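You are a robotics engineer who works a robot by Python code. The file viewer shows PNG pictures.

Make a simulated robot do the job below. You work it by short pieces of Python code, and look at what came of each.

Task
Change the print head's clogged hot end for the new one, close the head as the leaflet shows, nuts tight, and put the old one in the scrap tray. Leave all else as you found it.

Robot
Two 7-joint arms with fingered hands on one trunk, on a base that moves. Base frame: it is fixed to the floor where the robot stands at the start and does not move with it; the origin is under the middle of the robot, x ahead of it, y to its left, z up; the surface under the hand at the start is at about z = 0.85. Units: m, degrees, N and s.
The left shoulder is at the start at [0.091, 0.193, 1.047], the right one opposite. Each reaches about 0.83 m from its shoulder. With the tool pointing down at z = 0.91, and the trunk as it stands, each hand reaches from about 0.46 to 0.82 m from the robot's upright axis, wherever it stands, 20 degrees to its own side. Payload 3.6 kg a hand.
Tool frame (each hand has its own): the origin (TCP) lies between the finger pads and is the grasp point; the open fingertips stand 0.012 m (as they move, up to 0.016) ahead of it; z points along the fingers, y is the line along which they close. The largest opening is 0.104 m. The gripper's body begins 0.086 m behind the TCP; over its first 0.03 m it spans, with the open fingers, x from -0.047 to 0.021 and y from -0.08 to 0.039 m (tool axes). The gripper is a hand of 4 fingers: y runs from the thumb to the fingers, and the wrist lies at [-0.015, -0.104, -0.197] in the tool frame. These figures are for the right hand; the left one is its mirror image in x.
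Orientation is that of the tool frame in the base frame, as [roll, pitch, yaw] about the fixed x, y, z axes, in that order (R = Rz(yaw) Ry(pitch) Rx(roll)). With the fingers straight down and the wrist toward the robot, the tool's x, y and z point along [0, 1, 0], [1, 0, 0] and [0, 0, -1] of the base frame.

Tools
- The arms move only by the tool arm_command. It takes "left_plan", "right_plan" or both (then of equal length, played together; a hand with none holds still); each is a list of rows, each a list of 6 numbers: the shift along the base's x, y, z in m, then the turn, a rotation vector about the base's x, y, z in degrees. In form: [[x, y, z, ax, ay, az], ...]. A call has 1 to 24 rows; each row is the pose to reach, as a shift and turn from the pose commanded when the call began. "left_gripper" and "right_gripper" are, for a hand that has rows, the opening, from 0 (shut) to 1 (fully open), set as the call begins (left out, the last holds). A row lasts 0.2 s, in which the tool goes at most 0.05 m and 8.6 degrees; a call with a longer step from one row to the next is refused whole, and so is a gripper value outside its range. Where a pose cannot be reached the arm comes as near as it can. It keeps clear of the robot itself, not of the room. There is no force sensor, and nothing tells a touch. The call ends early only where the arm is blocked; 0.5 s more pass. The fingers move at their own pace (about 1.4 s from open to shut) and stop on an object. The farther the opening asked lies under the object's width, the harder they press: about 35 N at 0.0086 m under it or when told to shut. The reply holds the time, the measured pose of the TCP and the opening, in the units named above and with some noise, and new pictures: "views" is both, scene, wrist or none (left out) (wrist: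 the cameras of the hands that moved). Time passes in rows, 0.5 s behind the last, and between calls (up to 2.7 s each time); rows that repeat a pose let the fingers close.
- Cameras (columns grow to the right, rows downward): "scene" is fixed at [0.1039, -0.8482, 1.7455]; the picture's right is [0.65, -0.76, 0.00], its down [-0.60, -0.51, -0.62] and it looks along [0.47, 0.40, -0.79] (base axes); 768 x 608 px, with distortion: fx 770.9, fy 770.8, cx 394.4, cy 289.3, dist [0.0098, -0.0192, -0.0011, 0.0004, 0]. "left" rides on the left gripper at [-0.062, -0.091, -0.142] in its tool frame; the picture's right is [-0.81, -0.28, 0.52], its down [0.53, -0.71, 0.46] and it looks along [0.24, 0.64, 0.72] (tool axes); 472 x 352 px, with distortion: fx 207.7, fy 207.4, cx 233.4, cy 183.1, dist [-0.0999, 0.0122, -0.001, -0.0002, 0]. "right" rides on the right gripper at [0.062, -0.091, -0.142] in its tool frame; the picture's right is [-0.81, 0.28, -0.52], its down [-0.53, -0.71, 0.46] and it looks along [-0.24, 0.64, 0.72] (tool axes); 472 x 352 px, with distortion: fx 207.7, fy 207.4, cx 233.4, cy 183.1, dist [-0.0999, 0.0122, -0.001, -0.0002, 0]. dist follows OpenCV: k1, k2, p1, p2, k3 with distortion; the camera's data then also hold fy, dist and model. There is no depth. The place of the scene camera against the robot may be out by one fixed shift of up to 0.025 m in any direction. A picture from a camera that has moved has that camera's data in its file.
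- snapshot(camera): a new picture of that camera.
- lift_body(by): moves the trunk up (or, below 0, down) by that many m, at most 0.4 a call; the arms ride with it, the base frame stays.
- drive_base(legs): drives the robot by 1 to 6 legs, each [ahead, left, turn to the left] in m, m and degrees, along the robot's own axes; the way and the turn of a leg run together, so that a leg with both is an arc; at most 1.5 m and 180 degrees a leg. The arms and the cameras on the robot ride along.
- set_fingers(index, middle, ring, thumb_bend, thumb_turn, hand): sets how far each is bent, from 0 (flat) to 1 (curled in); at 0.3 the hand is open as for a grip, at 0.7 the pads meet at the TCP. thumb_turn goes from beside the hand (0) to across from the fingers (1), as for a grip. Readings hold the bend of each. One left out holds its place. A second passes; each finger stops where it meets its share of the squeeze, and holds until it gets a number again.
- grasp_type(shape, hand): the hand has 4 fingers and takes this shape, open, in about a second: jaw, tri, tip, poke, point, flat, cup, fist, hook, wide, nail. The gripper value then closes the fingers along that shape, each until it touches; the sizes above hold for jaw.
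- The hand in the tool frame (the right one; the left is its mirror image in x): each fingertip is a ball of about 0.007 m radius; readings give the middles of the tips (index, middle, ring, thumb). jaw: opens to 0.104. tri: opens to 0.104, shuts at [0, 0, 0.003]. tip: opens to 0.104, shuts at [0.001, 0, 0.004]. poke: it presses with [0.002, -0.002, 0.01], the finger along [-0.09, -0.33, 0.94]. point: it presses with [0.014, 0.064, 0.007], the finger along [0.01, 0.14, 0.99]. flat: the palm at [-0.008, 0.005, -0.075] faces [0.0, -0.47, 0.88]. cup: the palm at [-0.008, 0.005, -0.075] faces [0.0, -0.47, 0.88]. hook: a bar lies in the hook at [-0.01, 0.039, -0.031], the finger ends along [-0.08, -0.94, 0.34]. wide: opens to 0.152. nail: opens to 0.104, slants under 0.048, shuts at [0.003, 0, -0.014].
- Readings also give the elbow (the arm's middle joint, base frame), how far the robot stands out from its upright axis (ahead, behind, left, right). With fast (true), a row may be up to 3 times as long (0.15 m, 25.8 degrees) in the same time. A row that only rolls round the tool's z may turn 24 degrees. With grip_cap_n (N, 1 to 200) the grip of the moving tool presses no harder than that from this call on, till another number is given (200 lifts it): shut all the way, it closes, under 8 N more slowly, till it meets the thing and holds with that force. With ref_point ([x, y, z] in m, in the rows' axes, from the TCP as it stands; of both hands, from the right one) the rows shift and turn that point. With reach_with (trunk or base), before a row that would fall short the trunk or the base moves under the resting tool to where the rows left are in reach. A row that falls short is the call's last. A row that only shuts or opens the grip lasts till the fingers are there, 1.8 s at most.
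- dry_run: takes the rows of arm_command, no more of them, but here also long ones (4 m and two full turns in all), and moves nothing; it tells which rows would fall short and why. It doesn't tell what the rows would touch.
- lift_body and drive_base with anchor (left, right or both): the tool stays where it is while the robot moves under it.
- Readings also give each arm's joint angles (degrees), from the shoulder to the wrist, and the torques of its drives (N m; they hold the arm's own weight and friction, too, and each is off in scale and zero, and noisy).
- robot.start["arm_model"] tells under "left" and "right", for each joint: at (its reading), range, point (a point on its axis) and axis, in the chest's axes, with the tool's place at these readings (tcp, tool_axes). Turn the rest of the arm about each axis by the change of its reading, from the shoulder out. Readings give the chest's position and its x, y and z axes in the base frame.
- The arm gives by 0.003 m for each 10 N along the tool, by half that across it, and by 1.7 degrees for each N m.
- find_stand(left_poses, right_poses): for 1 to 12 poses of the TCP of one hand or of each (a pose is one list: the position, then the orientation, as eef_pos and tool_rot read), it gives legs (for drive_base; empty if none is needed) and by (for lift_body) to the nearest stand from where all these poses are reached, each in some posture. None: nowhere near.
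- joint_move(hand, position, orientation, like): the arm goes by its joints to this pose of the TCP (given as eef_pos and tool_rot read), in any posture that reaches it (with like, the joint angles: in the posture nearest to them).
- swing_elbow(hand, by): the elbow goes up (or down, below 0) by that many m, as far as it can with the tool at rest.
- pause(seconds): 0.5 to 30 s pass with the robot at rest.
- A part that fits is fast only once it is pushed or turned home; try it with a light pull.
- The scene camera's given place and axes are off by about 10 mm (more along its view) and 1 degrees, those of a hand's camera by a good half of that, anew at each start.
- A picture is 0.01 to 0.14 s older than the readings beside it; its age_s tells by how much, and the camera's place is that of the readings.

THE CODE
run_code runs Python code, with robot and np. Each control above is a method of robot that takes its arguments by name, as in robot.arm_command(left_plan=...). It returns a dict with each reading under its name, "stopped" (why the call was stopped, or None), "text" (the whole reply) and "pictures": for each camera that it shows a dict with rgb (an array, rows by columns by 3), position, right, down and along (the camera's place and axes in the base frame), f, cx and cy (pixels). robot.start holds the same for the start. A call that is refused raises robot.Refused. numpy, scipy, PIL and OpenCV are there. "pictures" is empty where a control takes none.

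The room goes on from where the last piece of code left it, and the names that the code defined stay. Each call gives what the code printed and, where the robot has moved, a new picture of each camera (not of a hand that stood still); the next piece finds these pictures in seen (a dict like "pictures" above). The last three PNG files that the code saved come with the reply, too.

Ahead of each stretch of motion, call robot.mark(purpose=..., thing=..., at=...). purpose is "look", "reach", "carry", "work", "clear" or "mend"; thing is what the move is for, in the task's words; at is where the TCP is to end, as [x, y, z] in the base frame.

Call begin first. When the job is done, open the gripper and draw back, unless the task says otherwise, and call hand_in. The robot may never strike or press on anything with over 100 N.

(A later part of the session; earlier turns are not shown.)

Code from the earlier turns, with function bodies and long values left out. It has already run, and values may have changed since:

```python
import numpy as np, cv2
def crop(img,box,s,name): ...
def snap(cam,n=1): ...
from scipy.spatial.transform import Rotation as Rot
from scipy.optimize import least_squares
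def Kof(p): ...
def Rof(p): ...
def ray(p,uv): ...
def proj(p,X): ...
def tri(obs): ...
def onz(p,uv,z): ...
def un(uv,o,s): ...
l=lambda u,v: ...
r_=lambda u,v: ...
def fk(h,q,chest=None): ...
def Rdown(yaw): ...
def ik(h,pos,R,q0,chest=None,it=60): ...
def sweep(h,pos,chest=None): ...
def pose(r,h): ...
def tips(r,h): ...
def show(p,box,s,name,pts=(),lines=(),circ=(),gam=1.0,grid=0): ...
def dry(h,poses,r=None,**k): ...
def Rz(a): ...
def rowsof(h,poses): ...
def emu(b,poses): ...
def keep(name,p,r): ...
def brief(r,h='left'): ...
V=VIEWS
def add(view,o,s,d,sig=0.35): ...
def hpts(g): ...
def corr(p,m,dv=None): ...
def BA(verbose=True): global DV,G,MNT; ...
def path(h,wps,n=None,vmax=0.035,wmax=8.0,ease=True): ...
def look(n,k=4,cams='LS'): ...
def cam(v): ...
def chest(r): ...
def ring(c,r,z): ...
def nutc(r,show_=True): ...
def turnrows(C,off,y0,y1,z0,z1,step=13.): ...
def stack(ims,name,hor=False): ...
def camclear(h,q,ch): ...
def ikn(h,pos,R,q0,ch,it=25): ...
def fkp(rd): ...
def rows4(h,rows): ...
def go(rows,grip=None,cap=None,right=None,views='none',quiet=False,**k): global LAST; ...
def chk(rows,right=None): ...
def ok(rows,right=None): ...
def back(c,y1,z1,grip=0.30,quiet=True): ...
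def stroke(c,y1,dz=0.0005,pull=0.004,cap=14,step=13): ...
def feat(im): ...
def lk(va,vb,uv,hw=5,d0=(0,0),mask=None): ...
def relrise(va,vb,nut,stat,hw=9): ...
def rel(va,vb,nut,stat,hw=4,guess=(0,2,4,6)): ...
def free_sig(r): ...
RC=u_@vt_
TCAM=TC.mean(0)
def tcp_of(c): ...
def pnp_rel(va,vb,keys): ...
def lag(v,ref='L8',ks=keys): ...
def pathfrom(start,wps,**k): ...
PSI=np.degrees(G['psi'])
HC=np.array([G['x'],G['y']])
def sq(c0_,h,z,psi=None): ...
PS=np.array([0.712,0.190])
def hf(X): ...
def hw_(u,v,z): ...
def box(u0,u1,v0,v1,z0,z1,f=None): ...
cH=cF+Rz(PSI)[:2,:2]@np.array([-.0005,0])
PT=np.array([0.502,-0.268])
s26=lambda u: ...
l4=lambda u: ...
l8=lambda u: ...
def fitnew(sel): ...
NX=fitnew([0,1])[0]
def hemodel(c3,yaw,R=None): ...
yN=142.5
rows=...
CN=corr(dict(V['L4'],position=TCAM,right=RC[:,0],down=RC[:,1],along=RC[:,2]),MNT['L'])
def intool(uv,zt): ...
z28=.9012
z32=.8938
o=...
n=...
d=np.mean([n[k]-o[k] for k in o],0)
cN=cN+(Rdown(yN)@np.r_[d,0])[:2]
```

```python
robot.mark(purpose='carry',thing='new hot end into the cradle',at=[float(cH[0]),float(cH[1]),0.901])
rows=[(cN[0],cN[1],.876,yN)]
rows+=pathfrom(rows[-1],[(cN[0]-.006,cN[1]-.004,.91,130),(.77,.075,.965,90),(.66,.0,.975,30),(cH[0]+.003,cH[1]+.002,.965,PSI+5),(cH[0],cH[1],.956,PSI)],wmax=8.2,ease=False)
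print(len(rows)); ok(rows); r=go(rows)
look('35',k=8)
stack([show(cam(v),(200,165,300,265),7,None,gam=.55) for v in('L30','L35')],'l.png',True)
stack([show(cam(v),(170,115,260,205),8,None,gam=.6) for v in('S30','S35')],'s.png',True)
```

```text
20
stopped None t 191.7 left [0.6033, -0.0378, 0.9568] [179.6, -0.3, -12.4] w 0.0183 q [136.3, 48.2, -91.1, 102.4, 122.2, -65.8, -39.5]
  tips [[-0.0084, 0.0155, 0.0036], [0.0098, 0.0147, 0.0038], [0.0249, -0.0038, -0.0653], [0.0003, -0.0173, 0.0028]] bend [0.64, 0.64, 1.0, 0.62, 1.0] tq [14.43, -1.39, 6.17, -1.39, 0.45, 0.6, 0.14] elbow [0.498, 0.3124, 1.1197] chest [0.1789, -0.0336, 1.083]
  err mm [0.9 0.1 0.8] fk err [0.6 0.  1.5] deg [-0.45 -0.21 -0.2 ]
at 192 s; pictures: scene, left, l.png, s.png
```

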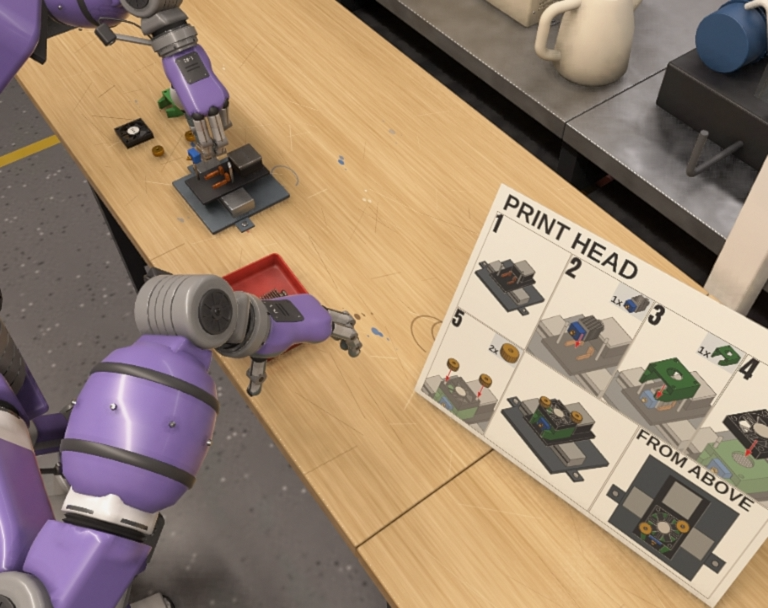

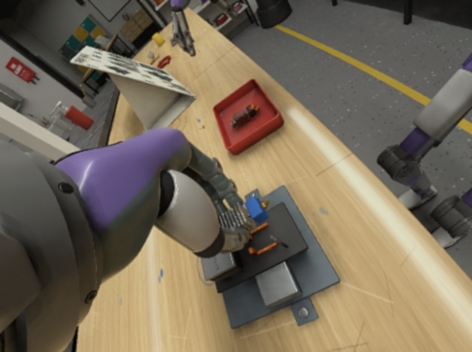

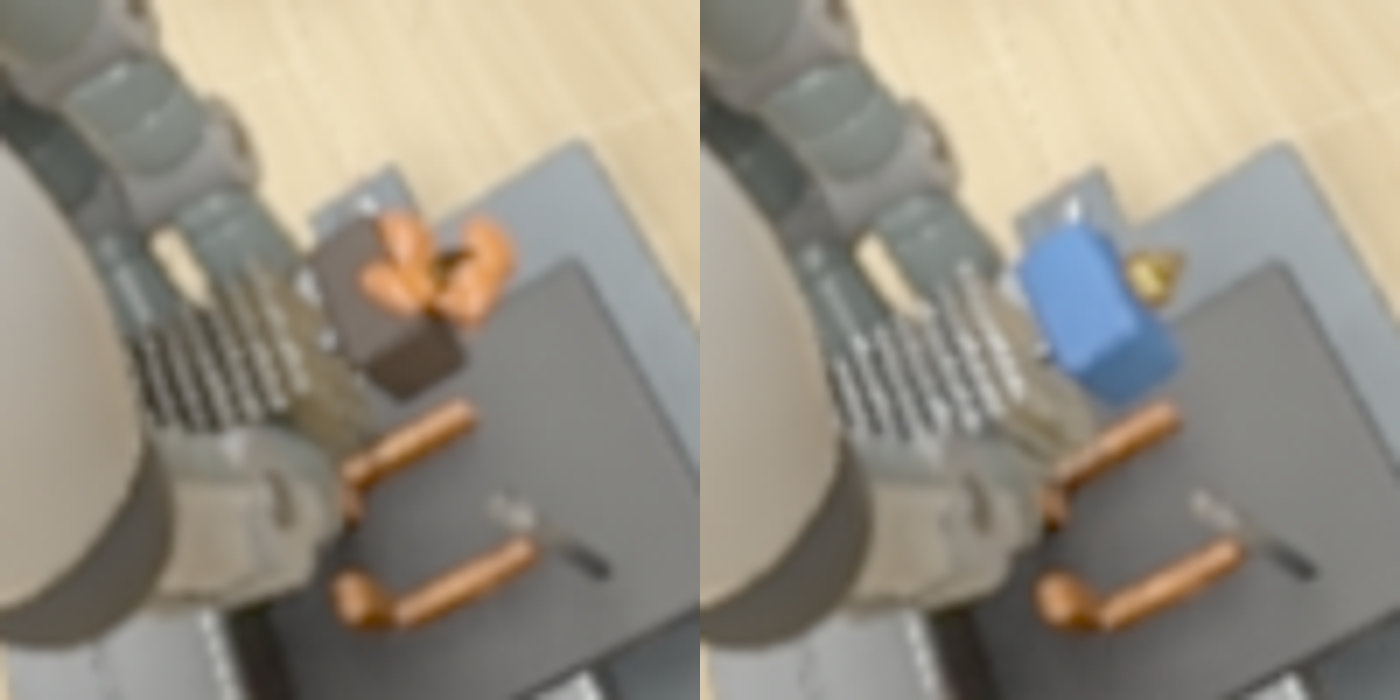

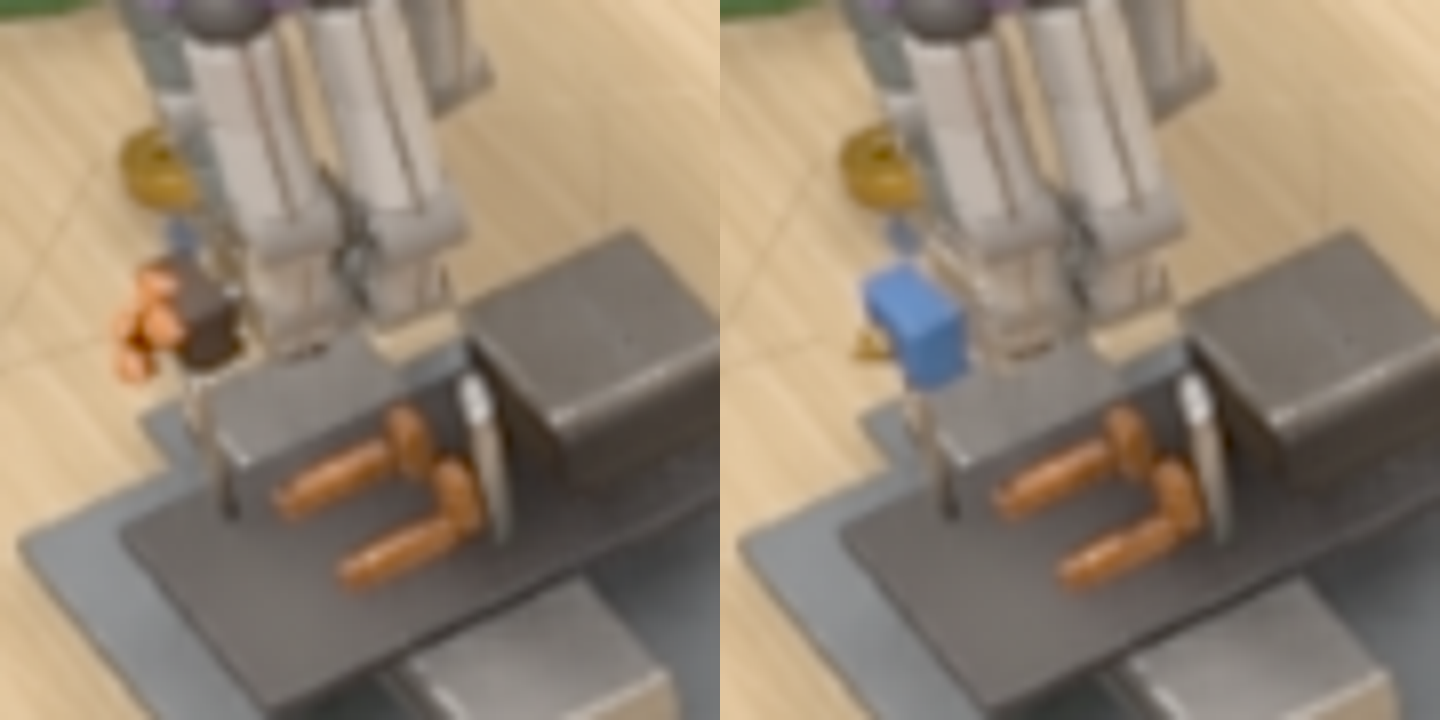

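```python
stack([show(cam(v),(212,188,276,244),13,None,gam=.65) for v in('L33','L35')],'l.png',True)
stack([show(cam(v),(180,138,216,174),20,None,gam=.55) for v in('S30','S35')],'s.png',True)
stack([show(cam(v),(212,188,276,244),13,None,gam=.45) for v in('L29','L30')],'l2.png',True)
```

```text
at 192 s; pictures: l.png, s.png, l2.png
```

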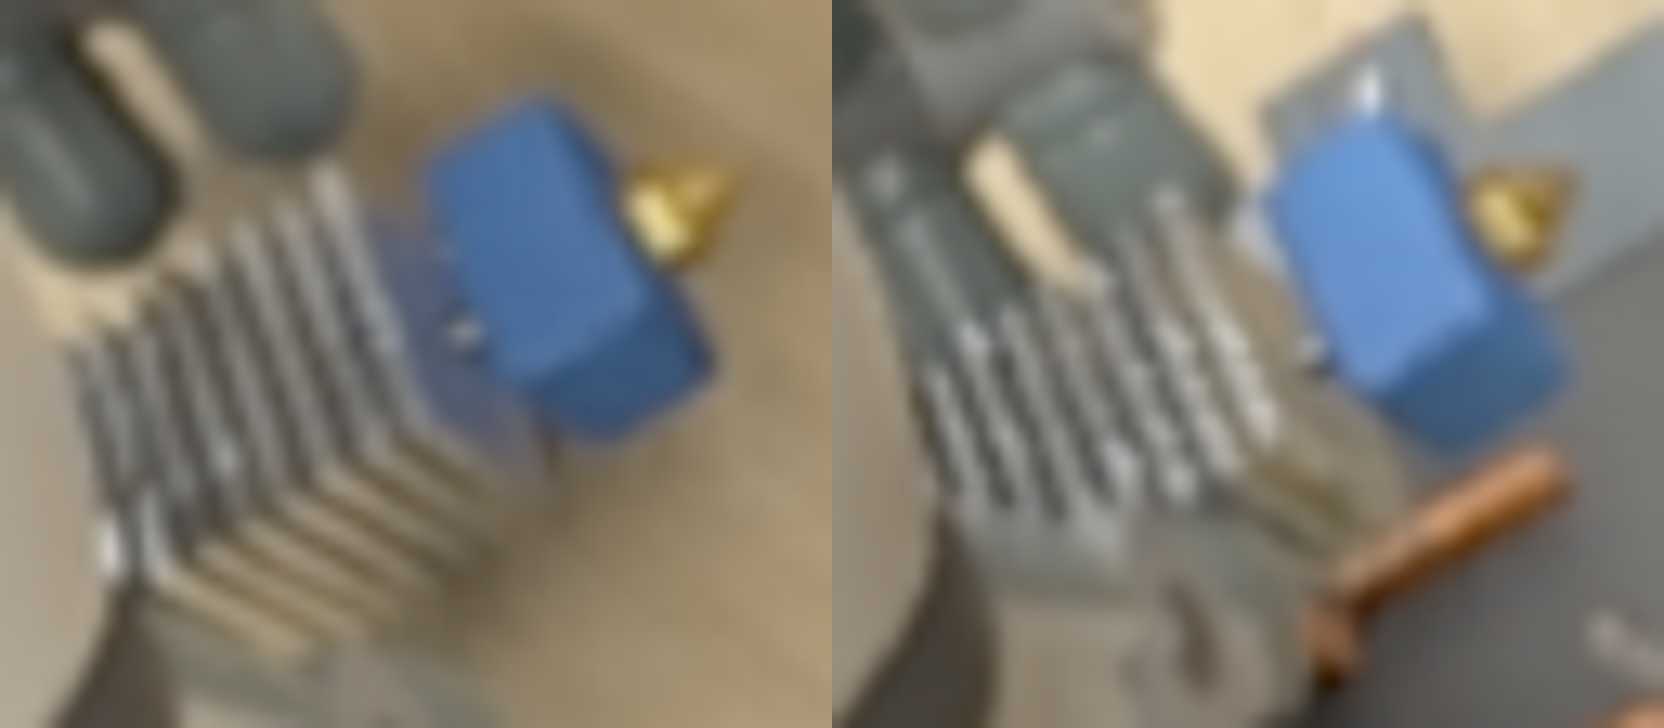

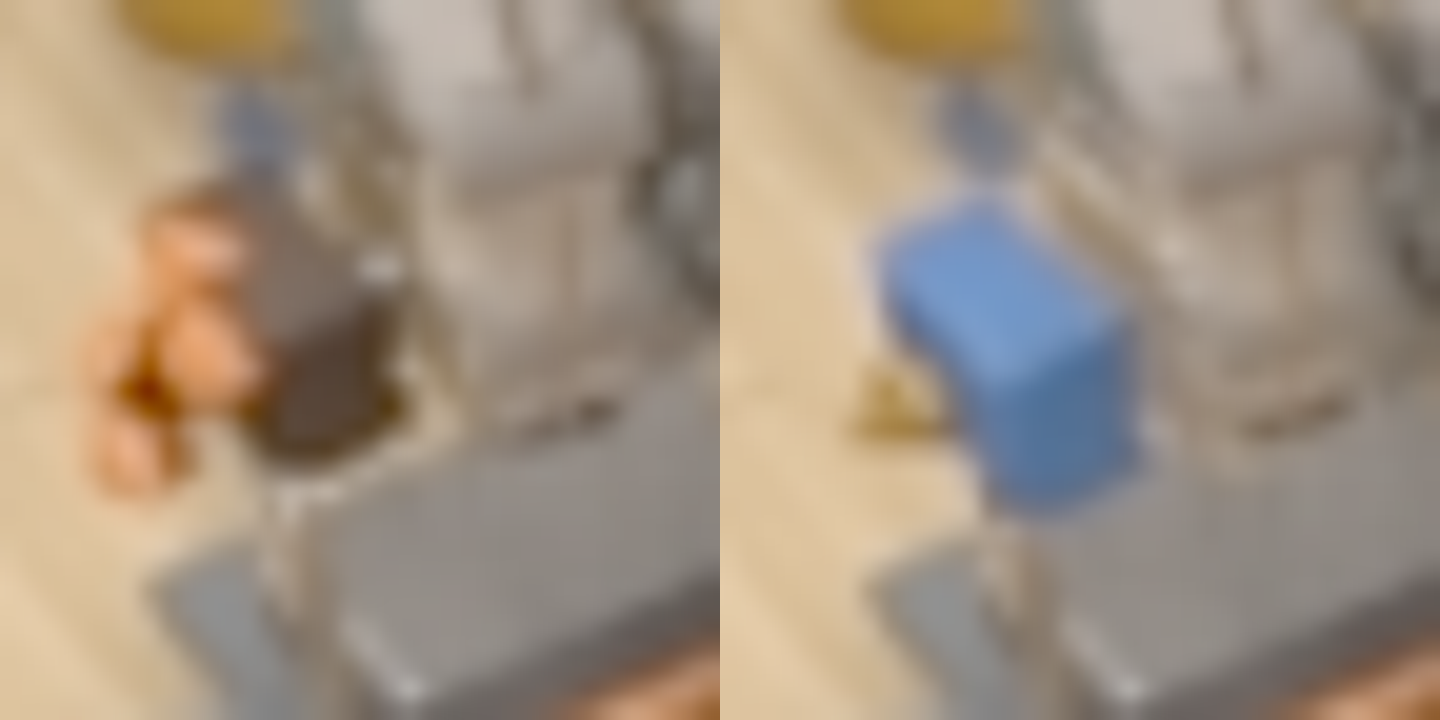

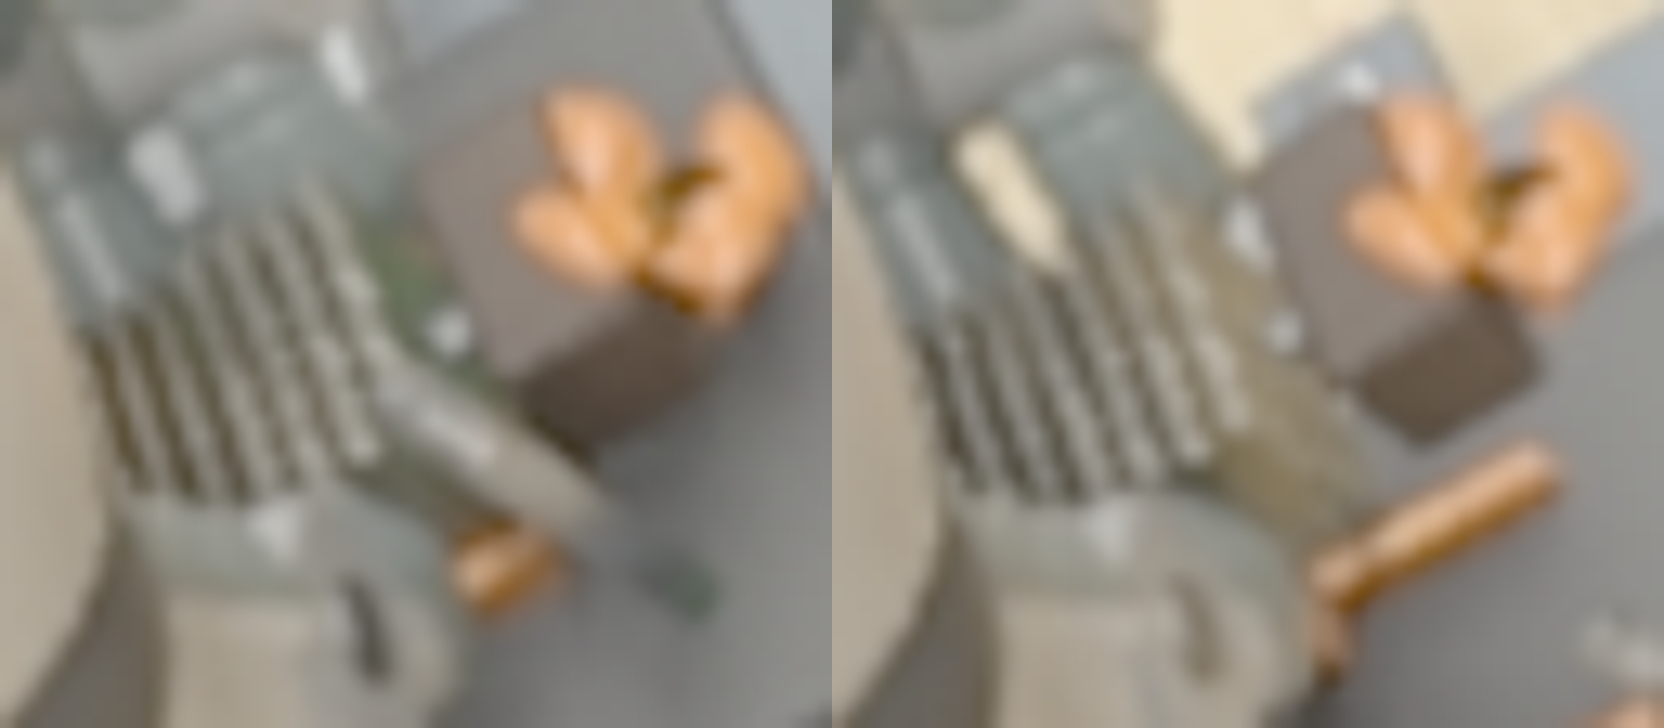

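```python
add('L18',(170,140),6,dict(pFR=(626,195),pFL=(994,824),cFR=(609,299),cFL=(773,600),tFL=(845,1075),tRL=(708,1136),scL=(742,1043),rFL=(700,897),rRL=(484,996),mRL=(82,820),cRL=(177,908)))
add('L12',(255,10),5.5,dict(pFL=(377,1004),pFR=(1110,485),pRL=(27,594),cFL=(525,722),cFR=(876,476),cRL=(137,422),tFL=(158,936),tRL=(100,858),tFR=(1001,333),scL=(162,856),rFL=(236,768),rRL=(133,650),mRL=(145,294),mRR=(316,162),nutB=(483,80),blob=(872,778)))
BA(); H=hpts(G); PSI0=PSI; HC0=HC.copy(); print(np.degrees(G['psi']),G['x'],G['y'])
keysC=['pFR','pFL','cFR','cFL','tFL','tRL','scL','rFL','rRL','cRL']
def reg(v,ref='L18',ks=keysC):
    c,e,n=pnp_rel(ref,v,ks); t,R=tcp_of(c); print(v,'tcp',t,'rot',np.degrees(Rot.from_matrix(R@Rdown(PSI).T).as_rotvec()).round(2),'res',round(e,2),n); return c,t,R
for v in('L19','L20','L24','L25','L29','L30','L35'): reg(v)
```

```text
{'x': 0.6024, 'y': -0.0383, 'psi': -0.2138, 's': 0.02, 'zn': 0.9343, 'zf': 0.9215, 'zl': 0.9213, 'up1': -0.0491, 'up2': 0.0888, 'wp': 0.0689, 'zp': 0.856, 'us': -0.0003, 'ws': 0.0817, 'zs': 0.8565, 'um1': 0.0349, 'um2': 0.0744, 'wm': 0.02, 'zm': 0.9081, 'uc1': -0.0389, 'uc2': 0.0784, 'wc': 0.0311, 'zc': 0.8819, 'ur1': -0.0087, 'ur2': 0.0287, 'wr': 0.0635, 'zr': 0.8768, 'ut1': -0.0116, 'ut2': 0.0114, 'wt': 0.0911, 'zt': 0.8527, 'z0': 0.8506, 'rx': 0.5798, 'ry': -0.1294, 'bx': 0.5394, 'by': -0.0361}
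psi -12.2493133002112 sd xy,zn 0.0004044678585741334 0.00036772681706597447 0.0006768885864906541
rms 0.8347141255487431 tips [-0.  -0.1  0.5  0.2  0.2 -0.6 -0.7 -0.1 -0.3  1.1  0.4  1.3  0.1  0.3  0.6 -0.6  0.5 -0.2  0.1  0.4 -0.5 -1.9]
S [-3.1758  2.1188 32.1567] [ 0.6959 -0.2085 -0.0089]
L [-1.0852  1.1055 -7.8899] [-0.1479  0.6311  0.376 ]
R [ 2.0603  4.9836 11.5396] [0.2418 0.138  0.0764]
L0 [ 0.0561 -0.0016 -0.2665] [0.0443 0.0281 0.0896]
L12 [-0.9298 -0.1987 -0.1039] [ 0.0064 -0.0181 -0.1494]
L18 [0.7548 0.2137 0.3434] [-0.0193 -0.0301  0.0265]
L1b [ 0.953  -1.215   0.5976] [-0.0298 -0.0645 -0.0761]
L4 [-1.3627  0.0922 -0.3485] [-0.1651  0.0205 -0.0623]
L5 [-0.3361  0.3633 -0.0336] [0.0264 0.0841 0.131 ]
R0 [-0.0119 -0.7842 -0.0021] [-0.0224  0.009  -0.0939]
R1 [ 0.1834  0.4776 -0.2269] [ 0.0165 -0.0363  0.0941]
A [ 0.5871 -0.0146  0.9343] B [ 0.6176 -0.0621  0.9343]
-12.2493133002112 0.6023632165036421 -0.038346261382528064
L19 tcp [ 0.6027 -0.0389  0.9215] rot [-0.07 -0.14  0.19] res 0.08 10
L20 tcp [ 0.6028 -0.0387  0.9486] rot [-0.1 -0.1  0.2] res 0.14 10
L24 tcp [ 0.6012 -0.0383  0.9075] rot [ 0.06 -0.01  0.19] res 0.1 10
L25 tcp [ 0.6013 -0.0381  0.9627] rot [-0.07 -0.05  0.27] res 0.16 8
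L29 tcp [ 0.6023 -0.0389  0.9017] rot [0.13 0.02 0.2 ] res 0.12 9
L30 tcp [ 0.6026 -0.0378  0.9573] rot [-0.03 -0.12  0.19] res 0.11 9
L35 tcp [ 0.6032 -0.0383  0.9571] rot [-0.33 -0.14  0.07] res 0.16 8
at 192 s; pictures: none, as the robot has not moved
```

```python
o33=dict(b1=(425,165),b2=(545,85),b3=(640,305),b4=(520,385),b5=(598,452),b6=(722,372),tip=(738,172),f2=(323,168),fn=(428,420),g2=(85,345))
o35=dict(b1=(430,192),b2=(553,110),b3=(663,315),b4=(543,398),b5=(620,462),b6=(743,378),tip=(746,178),f2=(336,195),fn=(446,432),g2=(98,365))
s35=dict(b3=(148,250),b4=(268,192),b1=(408,315),b2=(288,385),b7=(315,528),b8=(428,472),tip=(130,432))
o29=dict(b1=(413,160),b4=(510,382),b5=(588,450),f2=(310,178),fn=(408,425),g2=(80,345))
def mp(D):
    u1,u2,w,h,ut,ug=D
    return dict(b1=(u1,-w,h),b2=(u2,-w,h),b3=(u2,w,h),b4=(u1,w,h),b5=(u1,w,-h),b6=(u2,w,-h),b7=(u2,-w,-h),b8=(u1,-w,-h),tip=(ut,0,0),f2=(-.012,-.011,.011),fn=(-.012,.011,.011),g2=(ug,-.011,.011))
FL=np.diag([1,-1,-1.])   # object axes (u,v,up) in the tool frame when aligned
c35,t35,R35=reg('L35'); c29,t29,R29=reg('L29')
def f(x):
    M=mp(x[:6]); out=[]
    p33=np.array([x[6],x[7],.8700-.861]); Ra=Rz(x[8])@FL
    p35=x[9:12]; Rb=Rot.from_rotvec(np.radians(x[12:15])).as_matrix()@FL
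    p29=np.array([x[15],x[16],t29[2]-(G['zc']+.011)]); Rc=Rz(x[17])@FL
    for o,p,R in((o33,p33,Ra),(o35,p35,Rb),(o29,p29,Rc)):
        for k,uv in o.items(): out+=list(proj(CN,p+R@M[k])[0]-un(uv,(212,188),13))
    for k,uv in s35.items(): out+=list(proj(cam('S35'),t35+R35@(p35+Rb@M[k]))[0]-un(uv,(180,138),20)-x[18:20])
    return np.r_[out,x[18:20]/2]
s=least_squares(f,[-.019,-.029,.01,.007,-.037,.008,0,0,0,0,0,.009,0,0,0,0,0,0,0,0],x_scale=[.001]*8+[1]+[.001]*3+[1]*3+[.001,.001,1,1,1]); x=s.x
print('dims',x[:6]*1000,'rms',np.sqrt(np.mean(s.fun**2))); print('open',x[6:8]*1000,x[8]); print('new in hand',x[9:12]*1000,x[12:15]); print('old in seat',x[15:17]*1000,(t29[2]-G['zc']-.011)*1000,x[17],'scene off',x[18:])
print('sd',(np.sqrt(np.diag(np.linalg.inv(s.jac.T@s.jac)))*.3)[9:15])
seat=t29+R29@np.array([x[15],x[16],t29[2]-G['zc']-.011]); print('seat centre, head frame',hf(seat)*1000)
```

```text
L35 tcp [ 0.6032 -0.0383  0.9571] rot [-0.33 -0.14  0.07] res 0.16 8
L29 tcp [ 0.6023 -0.0389  0.9017] rot [0.13 0.02 0.2 ] res 0.12 9
dims [-17.391  -27.4563   9.451    6.6016 -35.7929   9.3784] rms 0.37345526665472695
open [-0.7054  0.7348] -1.633319749941237
new in hand [-1.0605 -1.2334 10.2469] [ 2.1358 -0.7559 -3.8387]
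old in seat [0.0154 0.8665] 8.813334595151888 -2.410367252775015 scene off [0.4248 0.4205]
sd [0.0002 0.0004 0.0006 0.7599 0.6065 0.4226]
seat centre, head frame [  0.0006  -1.4821 892.8495]
at 192 s; pictures: none, as the robot has not moved
```

```python
for a,b in[((468,412),(285,503)),((532,550),(350,575)),((410,612),(445,530)),((352,590),(405,418))]:
    X,e=tri([(c35,un(a,(200,165),7)),(cam('S35'),un(b,(170,115),8))]); print('rail',hf(X)*1000,e)
tgt=hw_(.0005,-.0018,0)[:2]; cI=tgt-np.array([.0003,-.0007]); yI=PSI-2.0
r=go([(cI[0],cI[1],z,yI) for z in(.946,.934,.924,.9175)])
look('36',k=6); c,t,R=reg('L36'); print(hf(t)*1000)
stack([show(cam(v),(200,165,300,265),7,None,gam=.55) for v in('L35','L36')],'l.png',True)
show(cam('S36'),(170,125,260,205),9,'s.png',gam=.6)
```

```text
rail [-15.958   -5.0365 904.0045] [np.float64(1.0), np.float64(1.0)]
rail [ -5.5761   5.3559 869.565 ] [np.float64(1.2), np.float64(1.2)]
rail [ 17.0934   5.1298 870.1249] [np.float64(0.3), np.float64(0.3)]
rail [ 15.3814   8.4453 898.133 ] [np.float64(0.0), np.float64(0.0)]
stopped None t 192.9 left [0.6023, -0.0404, 0.9191] [179.9, 0.2, -14.2] w 0.0183 q [131.6, 47.7, -91.8, 102.6, 119.8, -63.8, -42.4]
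  tips [[-0.0084, 0.0155, 0.0036], [0.0098, 0.0147, 0.0038], [0.0249, -0.0038, -0.0653], [0.0003, -0.0173, 0.0028]] bend [0.64, 0.64, 1.0, 0.62, 1.0] tq [14.49, -0.55, 6.47, -0.41, 0.47, 0.61, 0.07] elbow [0.5007, 0.3078, 1.0981] chest [0.1789, -0.0336, 1.083]
  err mm [ 0.1 -1.   1.6] fk err [-0.1 -0.7  1.3] deg [-0.05  0.22  0.  ]
L36 tcp [ 0.6025 -0.0407  0.9191] rot [ 0.07  0.23 -1.8 ] res 0.07 9
[  0.6236  -2.3521 919.0551]
at 193 s; pictures: scene, left, l.png, s.png
```

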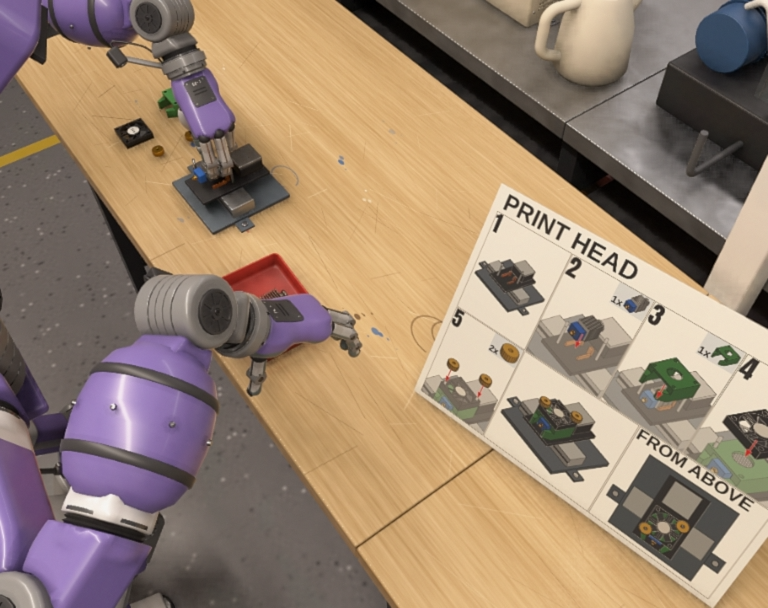

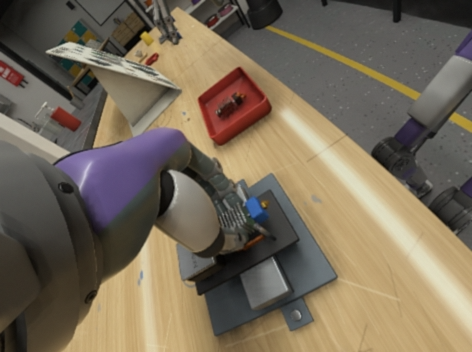

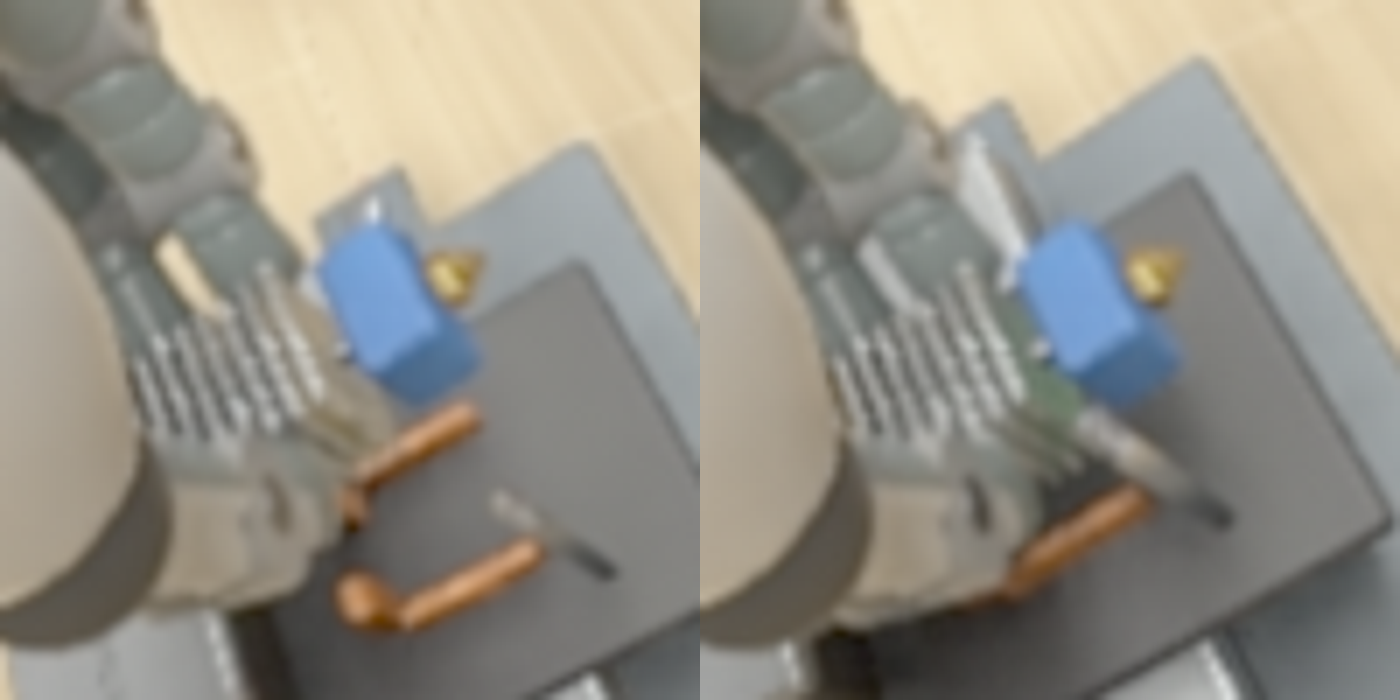

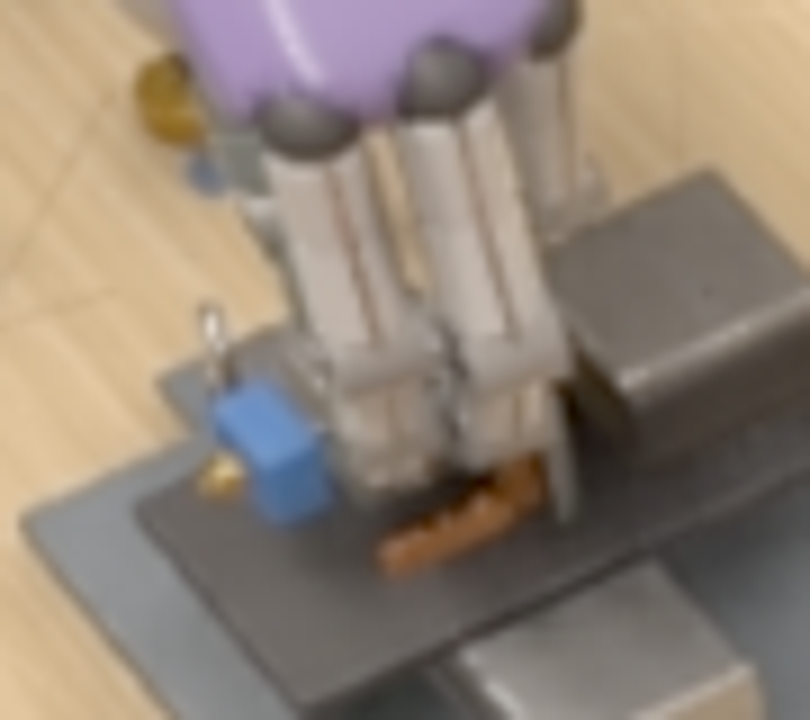

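```python
cI=cI+np.array([0,.0005])
r=go([(cI[0],cI[1],z,yI) for z in(.912,.9075,.9035,.9005)])
look('37',k=8); c,t,R=reg('L37'); print(hf(t)*1000)
stack([show(cam(v),(200,165,300,265),7,None,gam=.55) for v in('L29','L37')],'l.png',True)
stack([show(cam(v),(175,150,245,205),10,None,gam=.55) for v in('S29','S37')],'s.png',True)
```

```text
stopped None t 194.0 left [0.6007, -0.0402, 0.9035] [-180.0, 0.0, -14.2] w 0.0183 q [131.4, 48.1, -93.4, 103.2, 119.4, -62.0, -43.2]
  tips [[-0.0079, 0.0155, 0.0034], [0.0098, 0.0147, 0.0038], [0.0249, -0.0038, -0.0653], [0.0004, -0.0178, 0.003]] bend [0.64, 0.65, 1.0, 0.62, 1.0] tq [12.36, -0.41, 4.49, -0.33, 0.15, 0.31, 0.02] elbow [0.5017, 0.312, 1.0958] chest [0.1788, -0.034, 1.0794]
  err mm [-1.5 -1.3  3. ] fk err [-0.6 -0.5  2.9] deg [ 0. -0.  0.]
L37 tcp [ 0.6024 -0.0402  0.9039] rot [ 0.02  0.22 -1.81] res 0.08 9
[  0.4009  -1.8565 903.9119]
at 194 s; pictures: scene, left, l.png, s.png
```

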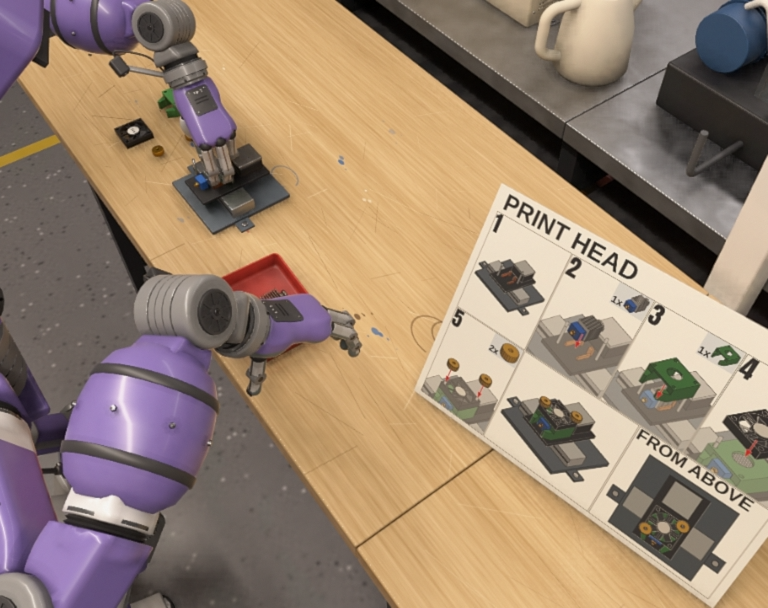

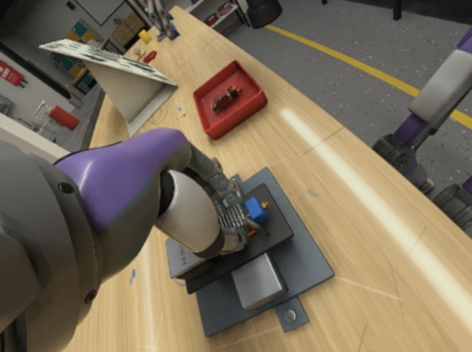

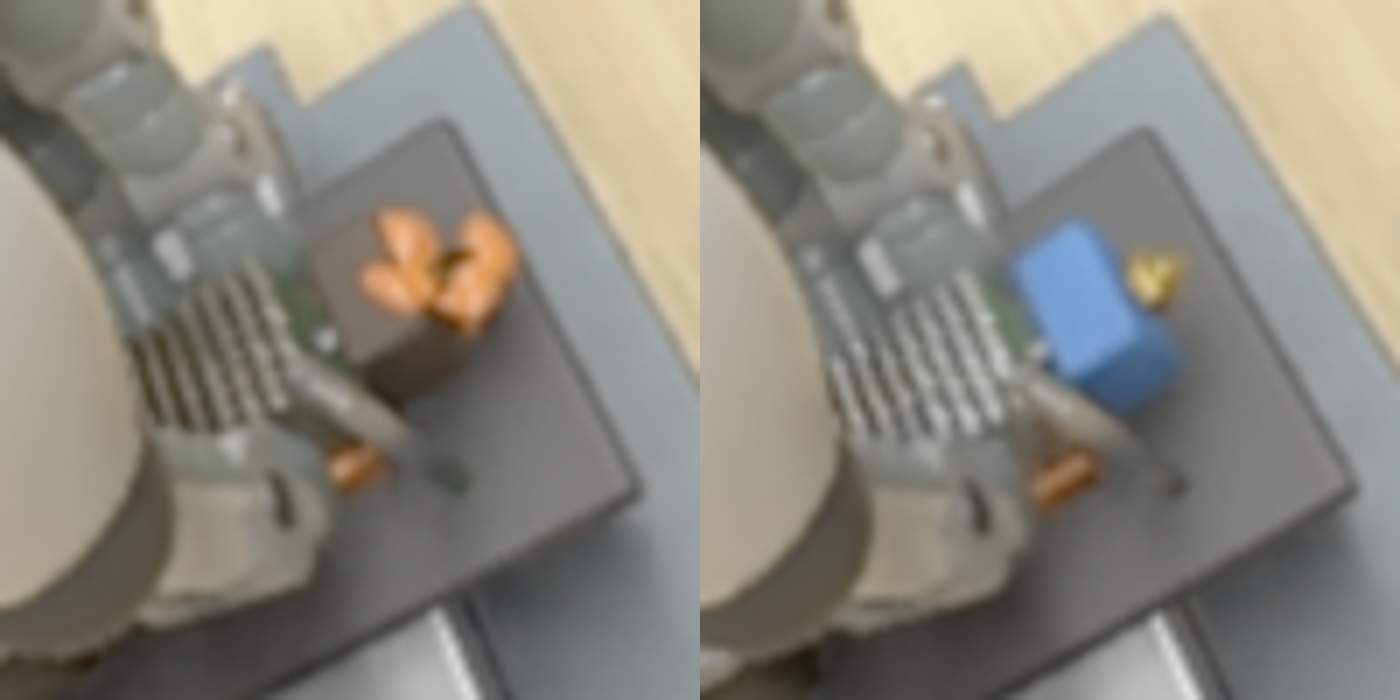

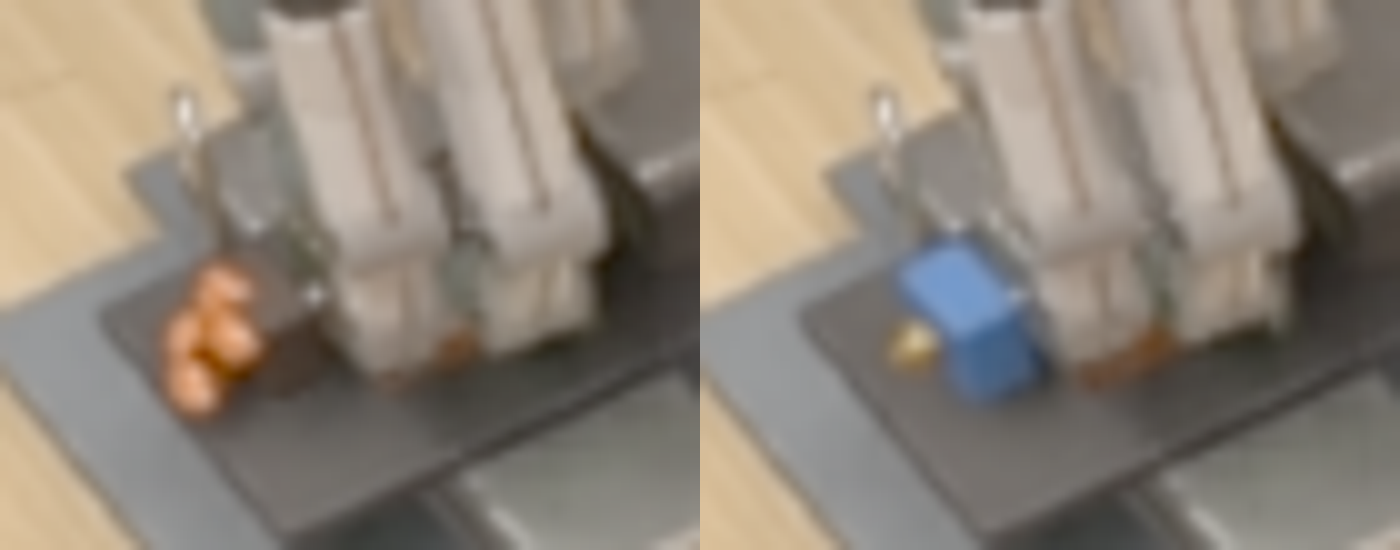

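```python
robot.mark(purpose='clear',thing='new hot end in the cradle',at=[float(cI[0]),float(cI[1]),0.945])
r=go([(cI[0],cI[1],.9015,yI),(cI[0]-.0005,cI[1],.902,yI),(cI[0]-.001,cI[1],.908,yI),(cI[0]-.001,cI[1],.925,yI),(cI[0]-.001,cI[1]+.002,.948,PSI)],grip=.34)
look('38',k=8); c38,t,R=reg('L38')
show(c38,(205,190,305,290),9,'l.png',gam=.55,lines=box(-.012,.0125,-.011,.011,G['zc'],G['zc']+.022)[1:2]+box(-.0275,-.0174,-.0095,.0095,.8863,.8995)[1:2])
stack([show(cam(v),(175,150,245,205),10,None,gam=.55) for v in('S26','S38')],'s.png',True)
```

```text
stopped None t 195.4 left [0.602, -0.0378, 0.9496] [179.8, -0.2, -12.2] w 0.0349 q [135.3, 48.5, -90.1, 103.2, 121.0, -65.9, -38.6]
  tips [[-0.0084, 0.0257, 0.0038], [0.0079, 0.0247, 0.0032], [0.0245, -0.0061, -0.0564], [0.0005, -0.0262, 0.0029]] bend [0.57, 0.57, 0.96, 0.57, 1.0] tq [14.23, -0.92, 6.07, -0.78, 0.39, 0.63, 0.12] elbow [0.5003, 0.3147, 1.1128] chest [0.1789, -0.0341, 1.0794]
  err mm [ 0.8 -0.9  1.6] fk err [-0.4 -0.8  1.7] deg [-0.24 -0.15  0.  ]
L38 tcp [ 0.6017 -0.0375  0.9495] rot [-0.24 -0.12  0.31] res 0.13 9
at 195 s; pictures: scene, left, l.png, s.png
```

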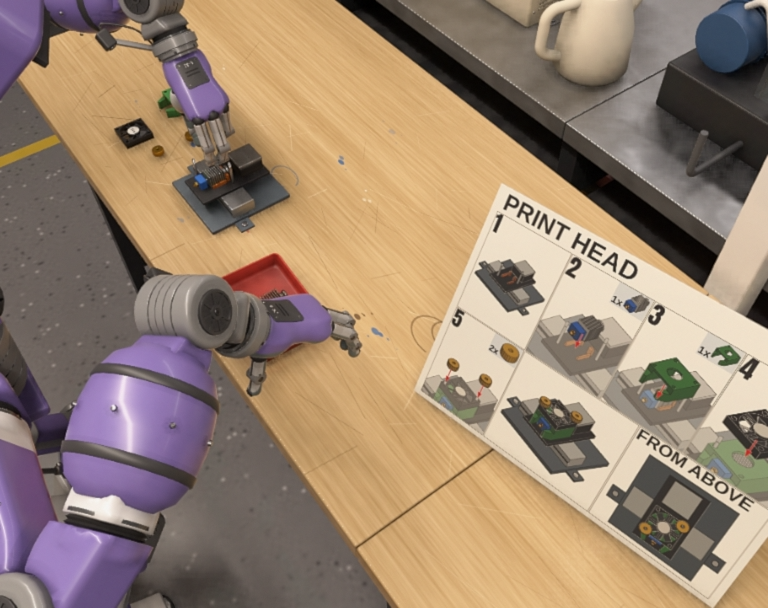

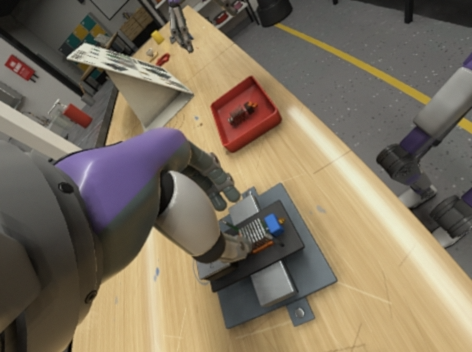

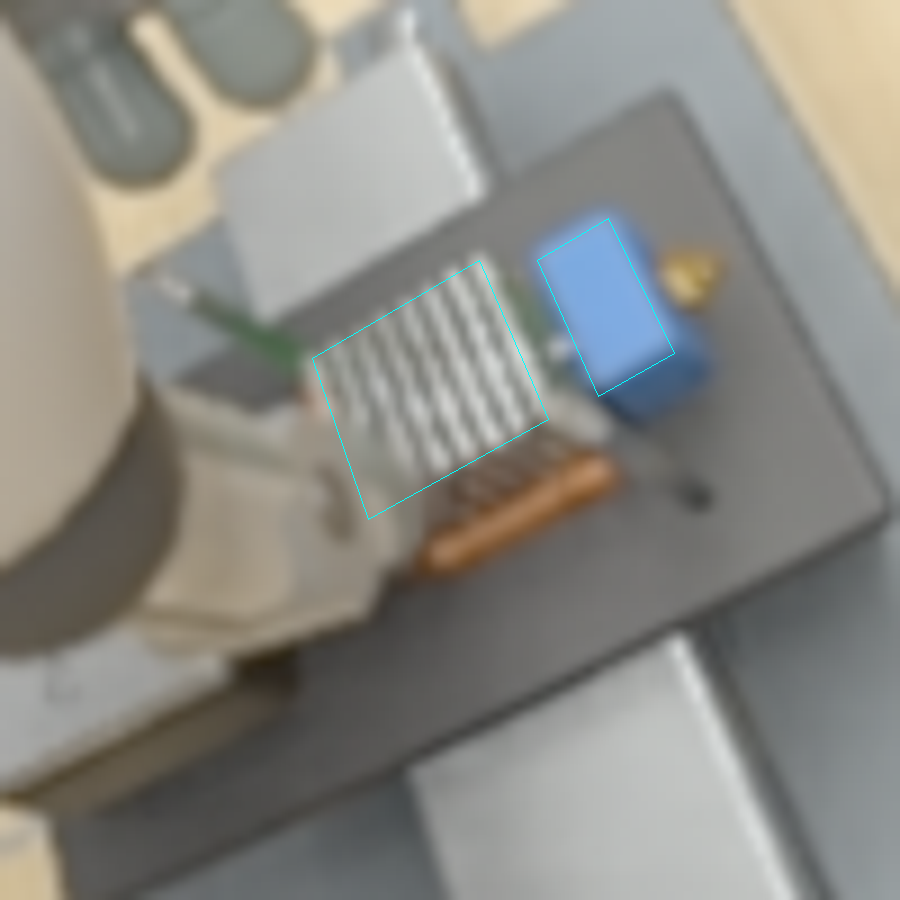

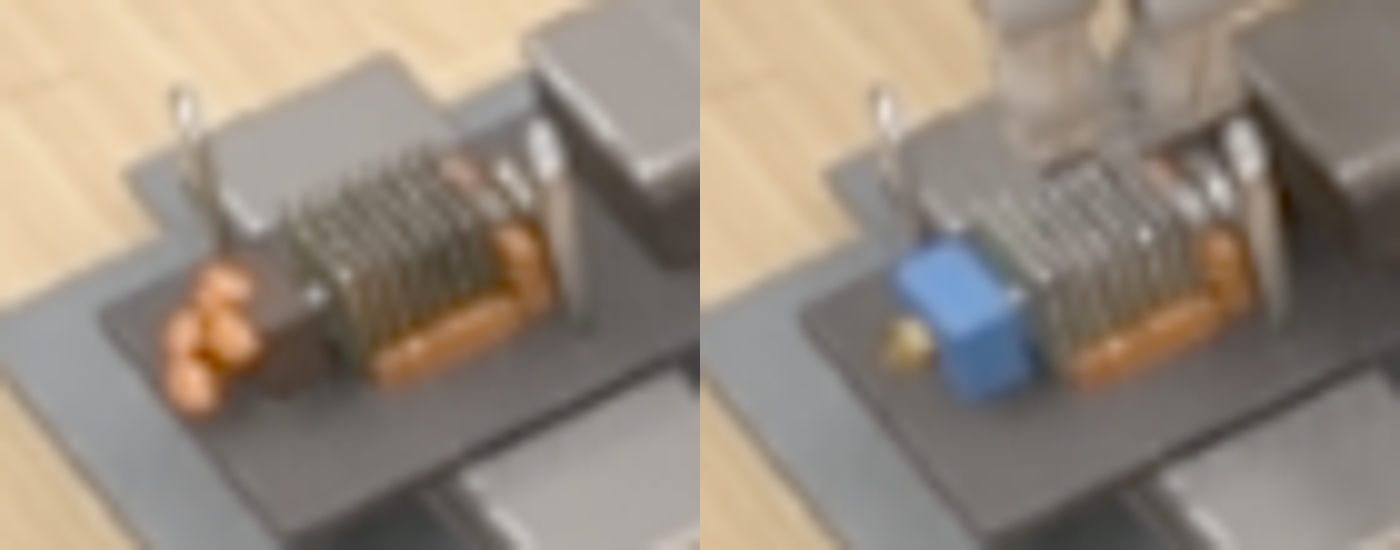

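```python
robot.mark(purpose='reach',thing='green shroud',at=[float(PS[0]),float(PS[1]),0.874])
rows=path('left',[(.612,-.015,.956,PSI),(.67,.11,.945,PSI),(PS[0]-.002,PS[1]-.003,.915,PSI),(PS[0],PS[1],.895,PSI)],vmax=.036)
rows+=[(PS[0],PS[1],.881,PSI),(PS[0],PS[1],.8740,PSI)]
ok(rows); r=go(rows,grip=.64)
look('39',k=4,cams='L')
for uv in[(240,191.5),(255.5,228),(276,216)]: print(lk('L27','L39',uv,5))
r=go([(PS[0],PS[1],.8740,PSI)]*6,grip=0,cap=10)
look('40',k=6,cams='L')
for uv in[(240,191.5),(255.5,228),(276,216),(263,189),(230,220)]: print(lk('L25','L40',uv,4),lk('L26','L40',uv,4))
stack([show(cam(v),(190,160,310,290),6,None,gam=.6) for v in('L25','L40')],'l.png',True)
```

```text
stopped None t 198.0 left [0.7103, 0.1892, 0.8743] [179.8, -0.1, -12.3] w 0.0668 q [127.3, 59.5, -93.6, 68.0, 128.7, -84.5, -83.8]
  tips [[-0.0074, 0.0407, 0.0042], [0.0088, 0.0404, 0.0034], [0.025, -0.0071, -0.0554], [0.0016, -0.041, 0.0029]] bend [0.44, 0.45, 0.95, 0.44, 1.0] tq [14.17, -0.32, 5.77, -0.06, 0.61, 0.17, 0.16] elbow [0.4678, 0.361, 1.0748] chest [0.1784, -0.033, 1.0775]
  err mm [-1.7 -0.8  0.3] fk err [-1.8 -0.2  0.7] deg [-0.22 -0.06 -0.1 ]
(array([0.1585, 0.8717]), np.float64(0.9976595808268567))
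(array([0.0776, 0.8245]), np.float64(0.9977345000844503))
(array([0.0978, 1.0166]), np.float64(0.9973167729652271))
stopped None t 200.4 left [0.7103, 0.1889, 0.8744] [179.8, -0.1, -12.2] w 0.0428 q [127.2, 59.5, -93.6, 68.0, 128.6, -84.5, -83.7]
  tips [[-0.0079, 0.0281, 0.0036], [0.0088, 0.0277, 0.0029], [0.0245, -0.005, -0.0647], [0.0005, -0.0318, 0.0025]] bend [0.54, 0.54, 1.0, 0.52, 1.0] tq [14.63, -0.82, 5.52, -0.18, 0.66, 0.05, 0.11] elbow [0.4678, 0.361, 1.0748] chest [0.1783, -0.0331, 1.0775]
  err mm [-1.7 -1.1  0.4] fk err [-2.2  0.1 -0.2] deg [-0.22 -0.06  0.  ]
(array([0.5811, 1.9896]), np.float64(0.9933531106437411)) (array([0.6008, 1.9534]), np.float64(0.9981353955843536))
(array([0.5135, 1.9412]), np.float64(0.9841373670060621)) (array([0.5467, 1.9778]), np.float64(0.9949864902279951))
(array([ 3.7599, -2.0008]), np.float64(-0.0019170442615725758)) (array([0.3657, 1.9336]), np.float64(0.9892328899509278))
(array([0.823 , 1.7381]), np.float64(0.980248208825708)) (array([0.5132, 1.8497]), np.float64(0.9961794564523537))
(array([0.6371, 2.6549]), np.float64(0.972503607086638)) (array([-0.6514,  2.2654]), np.float64(0.9769009240123067))
at 200 s; pictures: scene, left, l.png
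```

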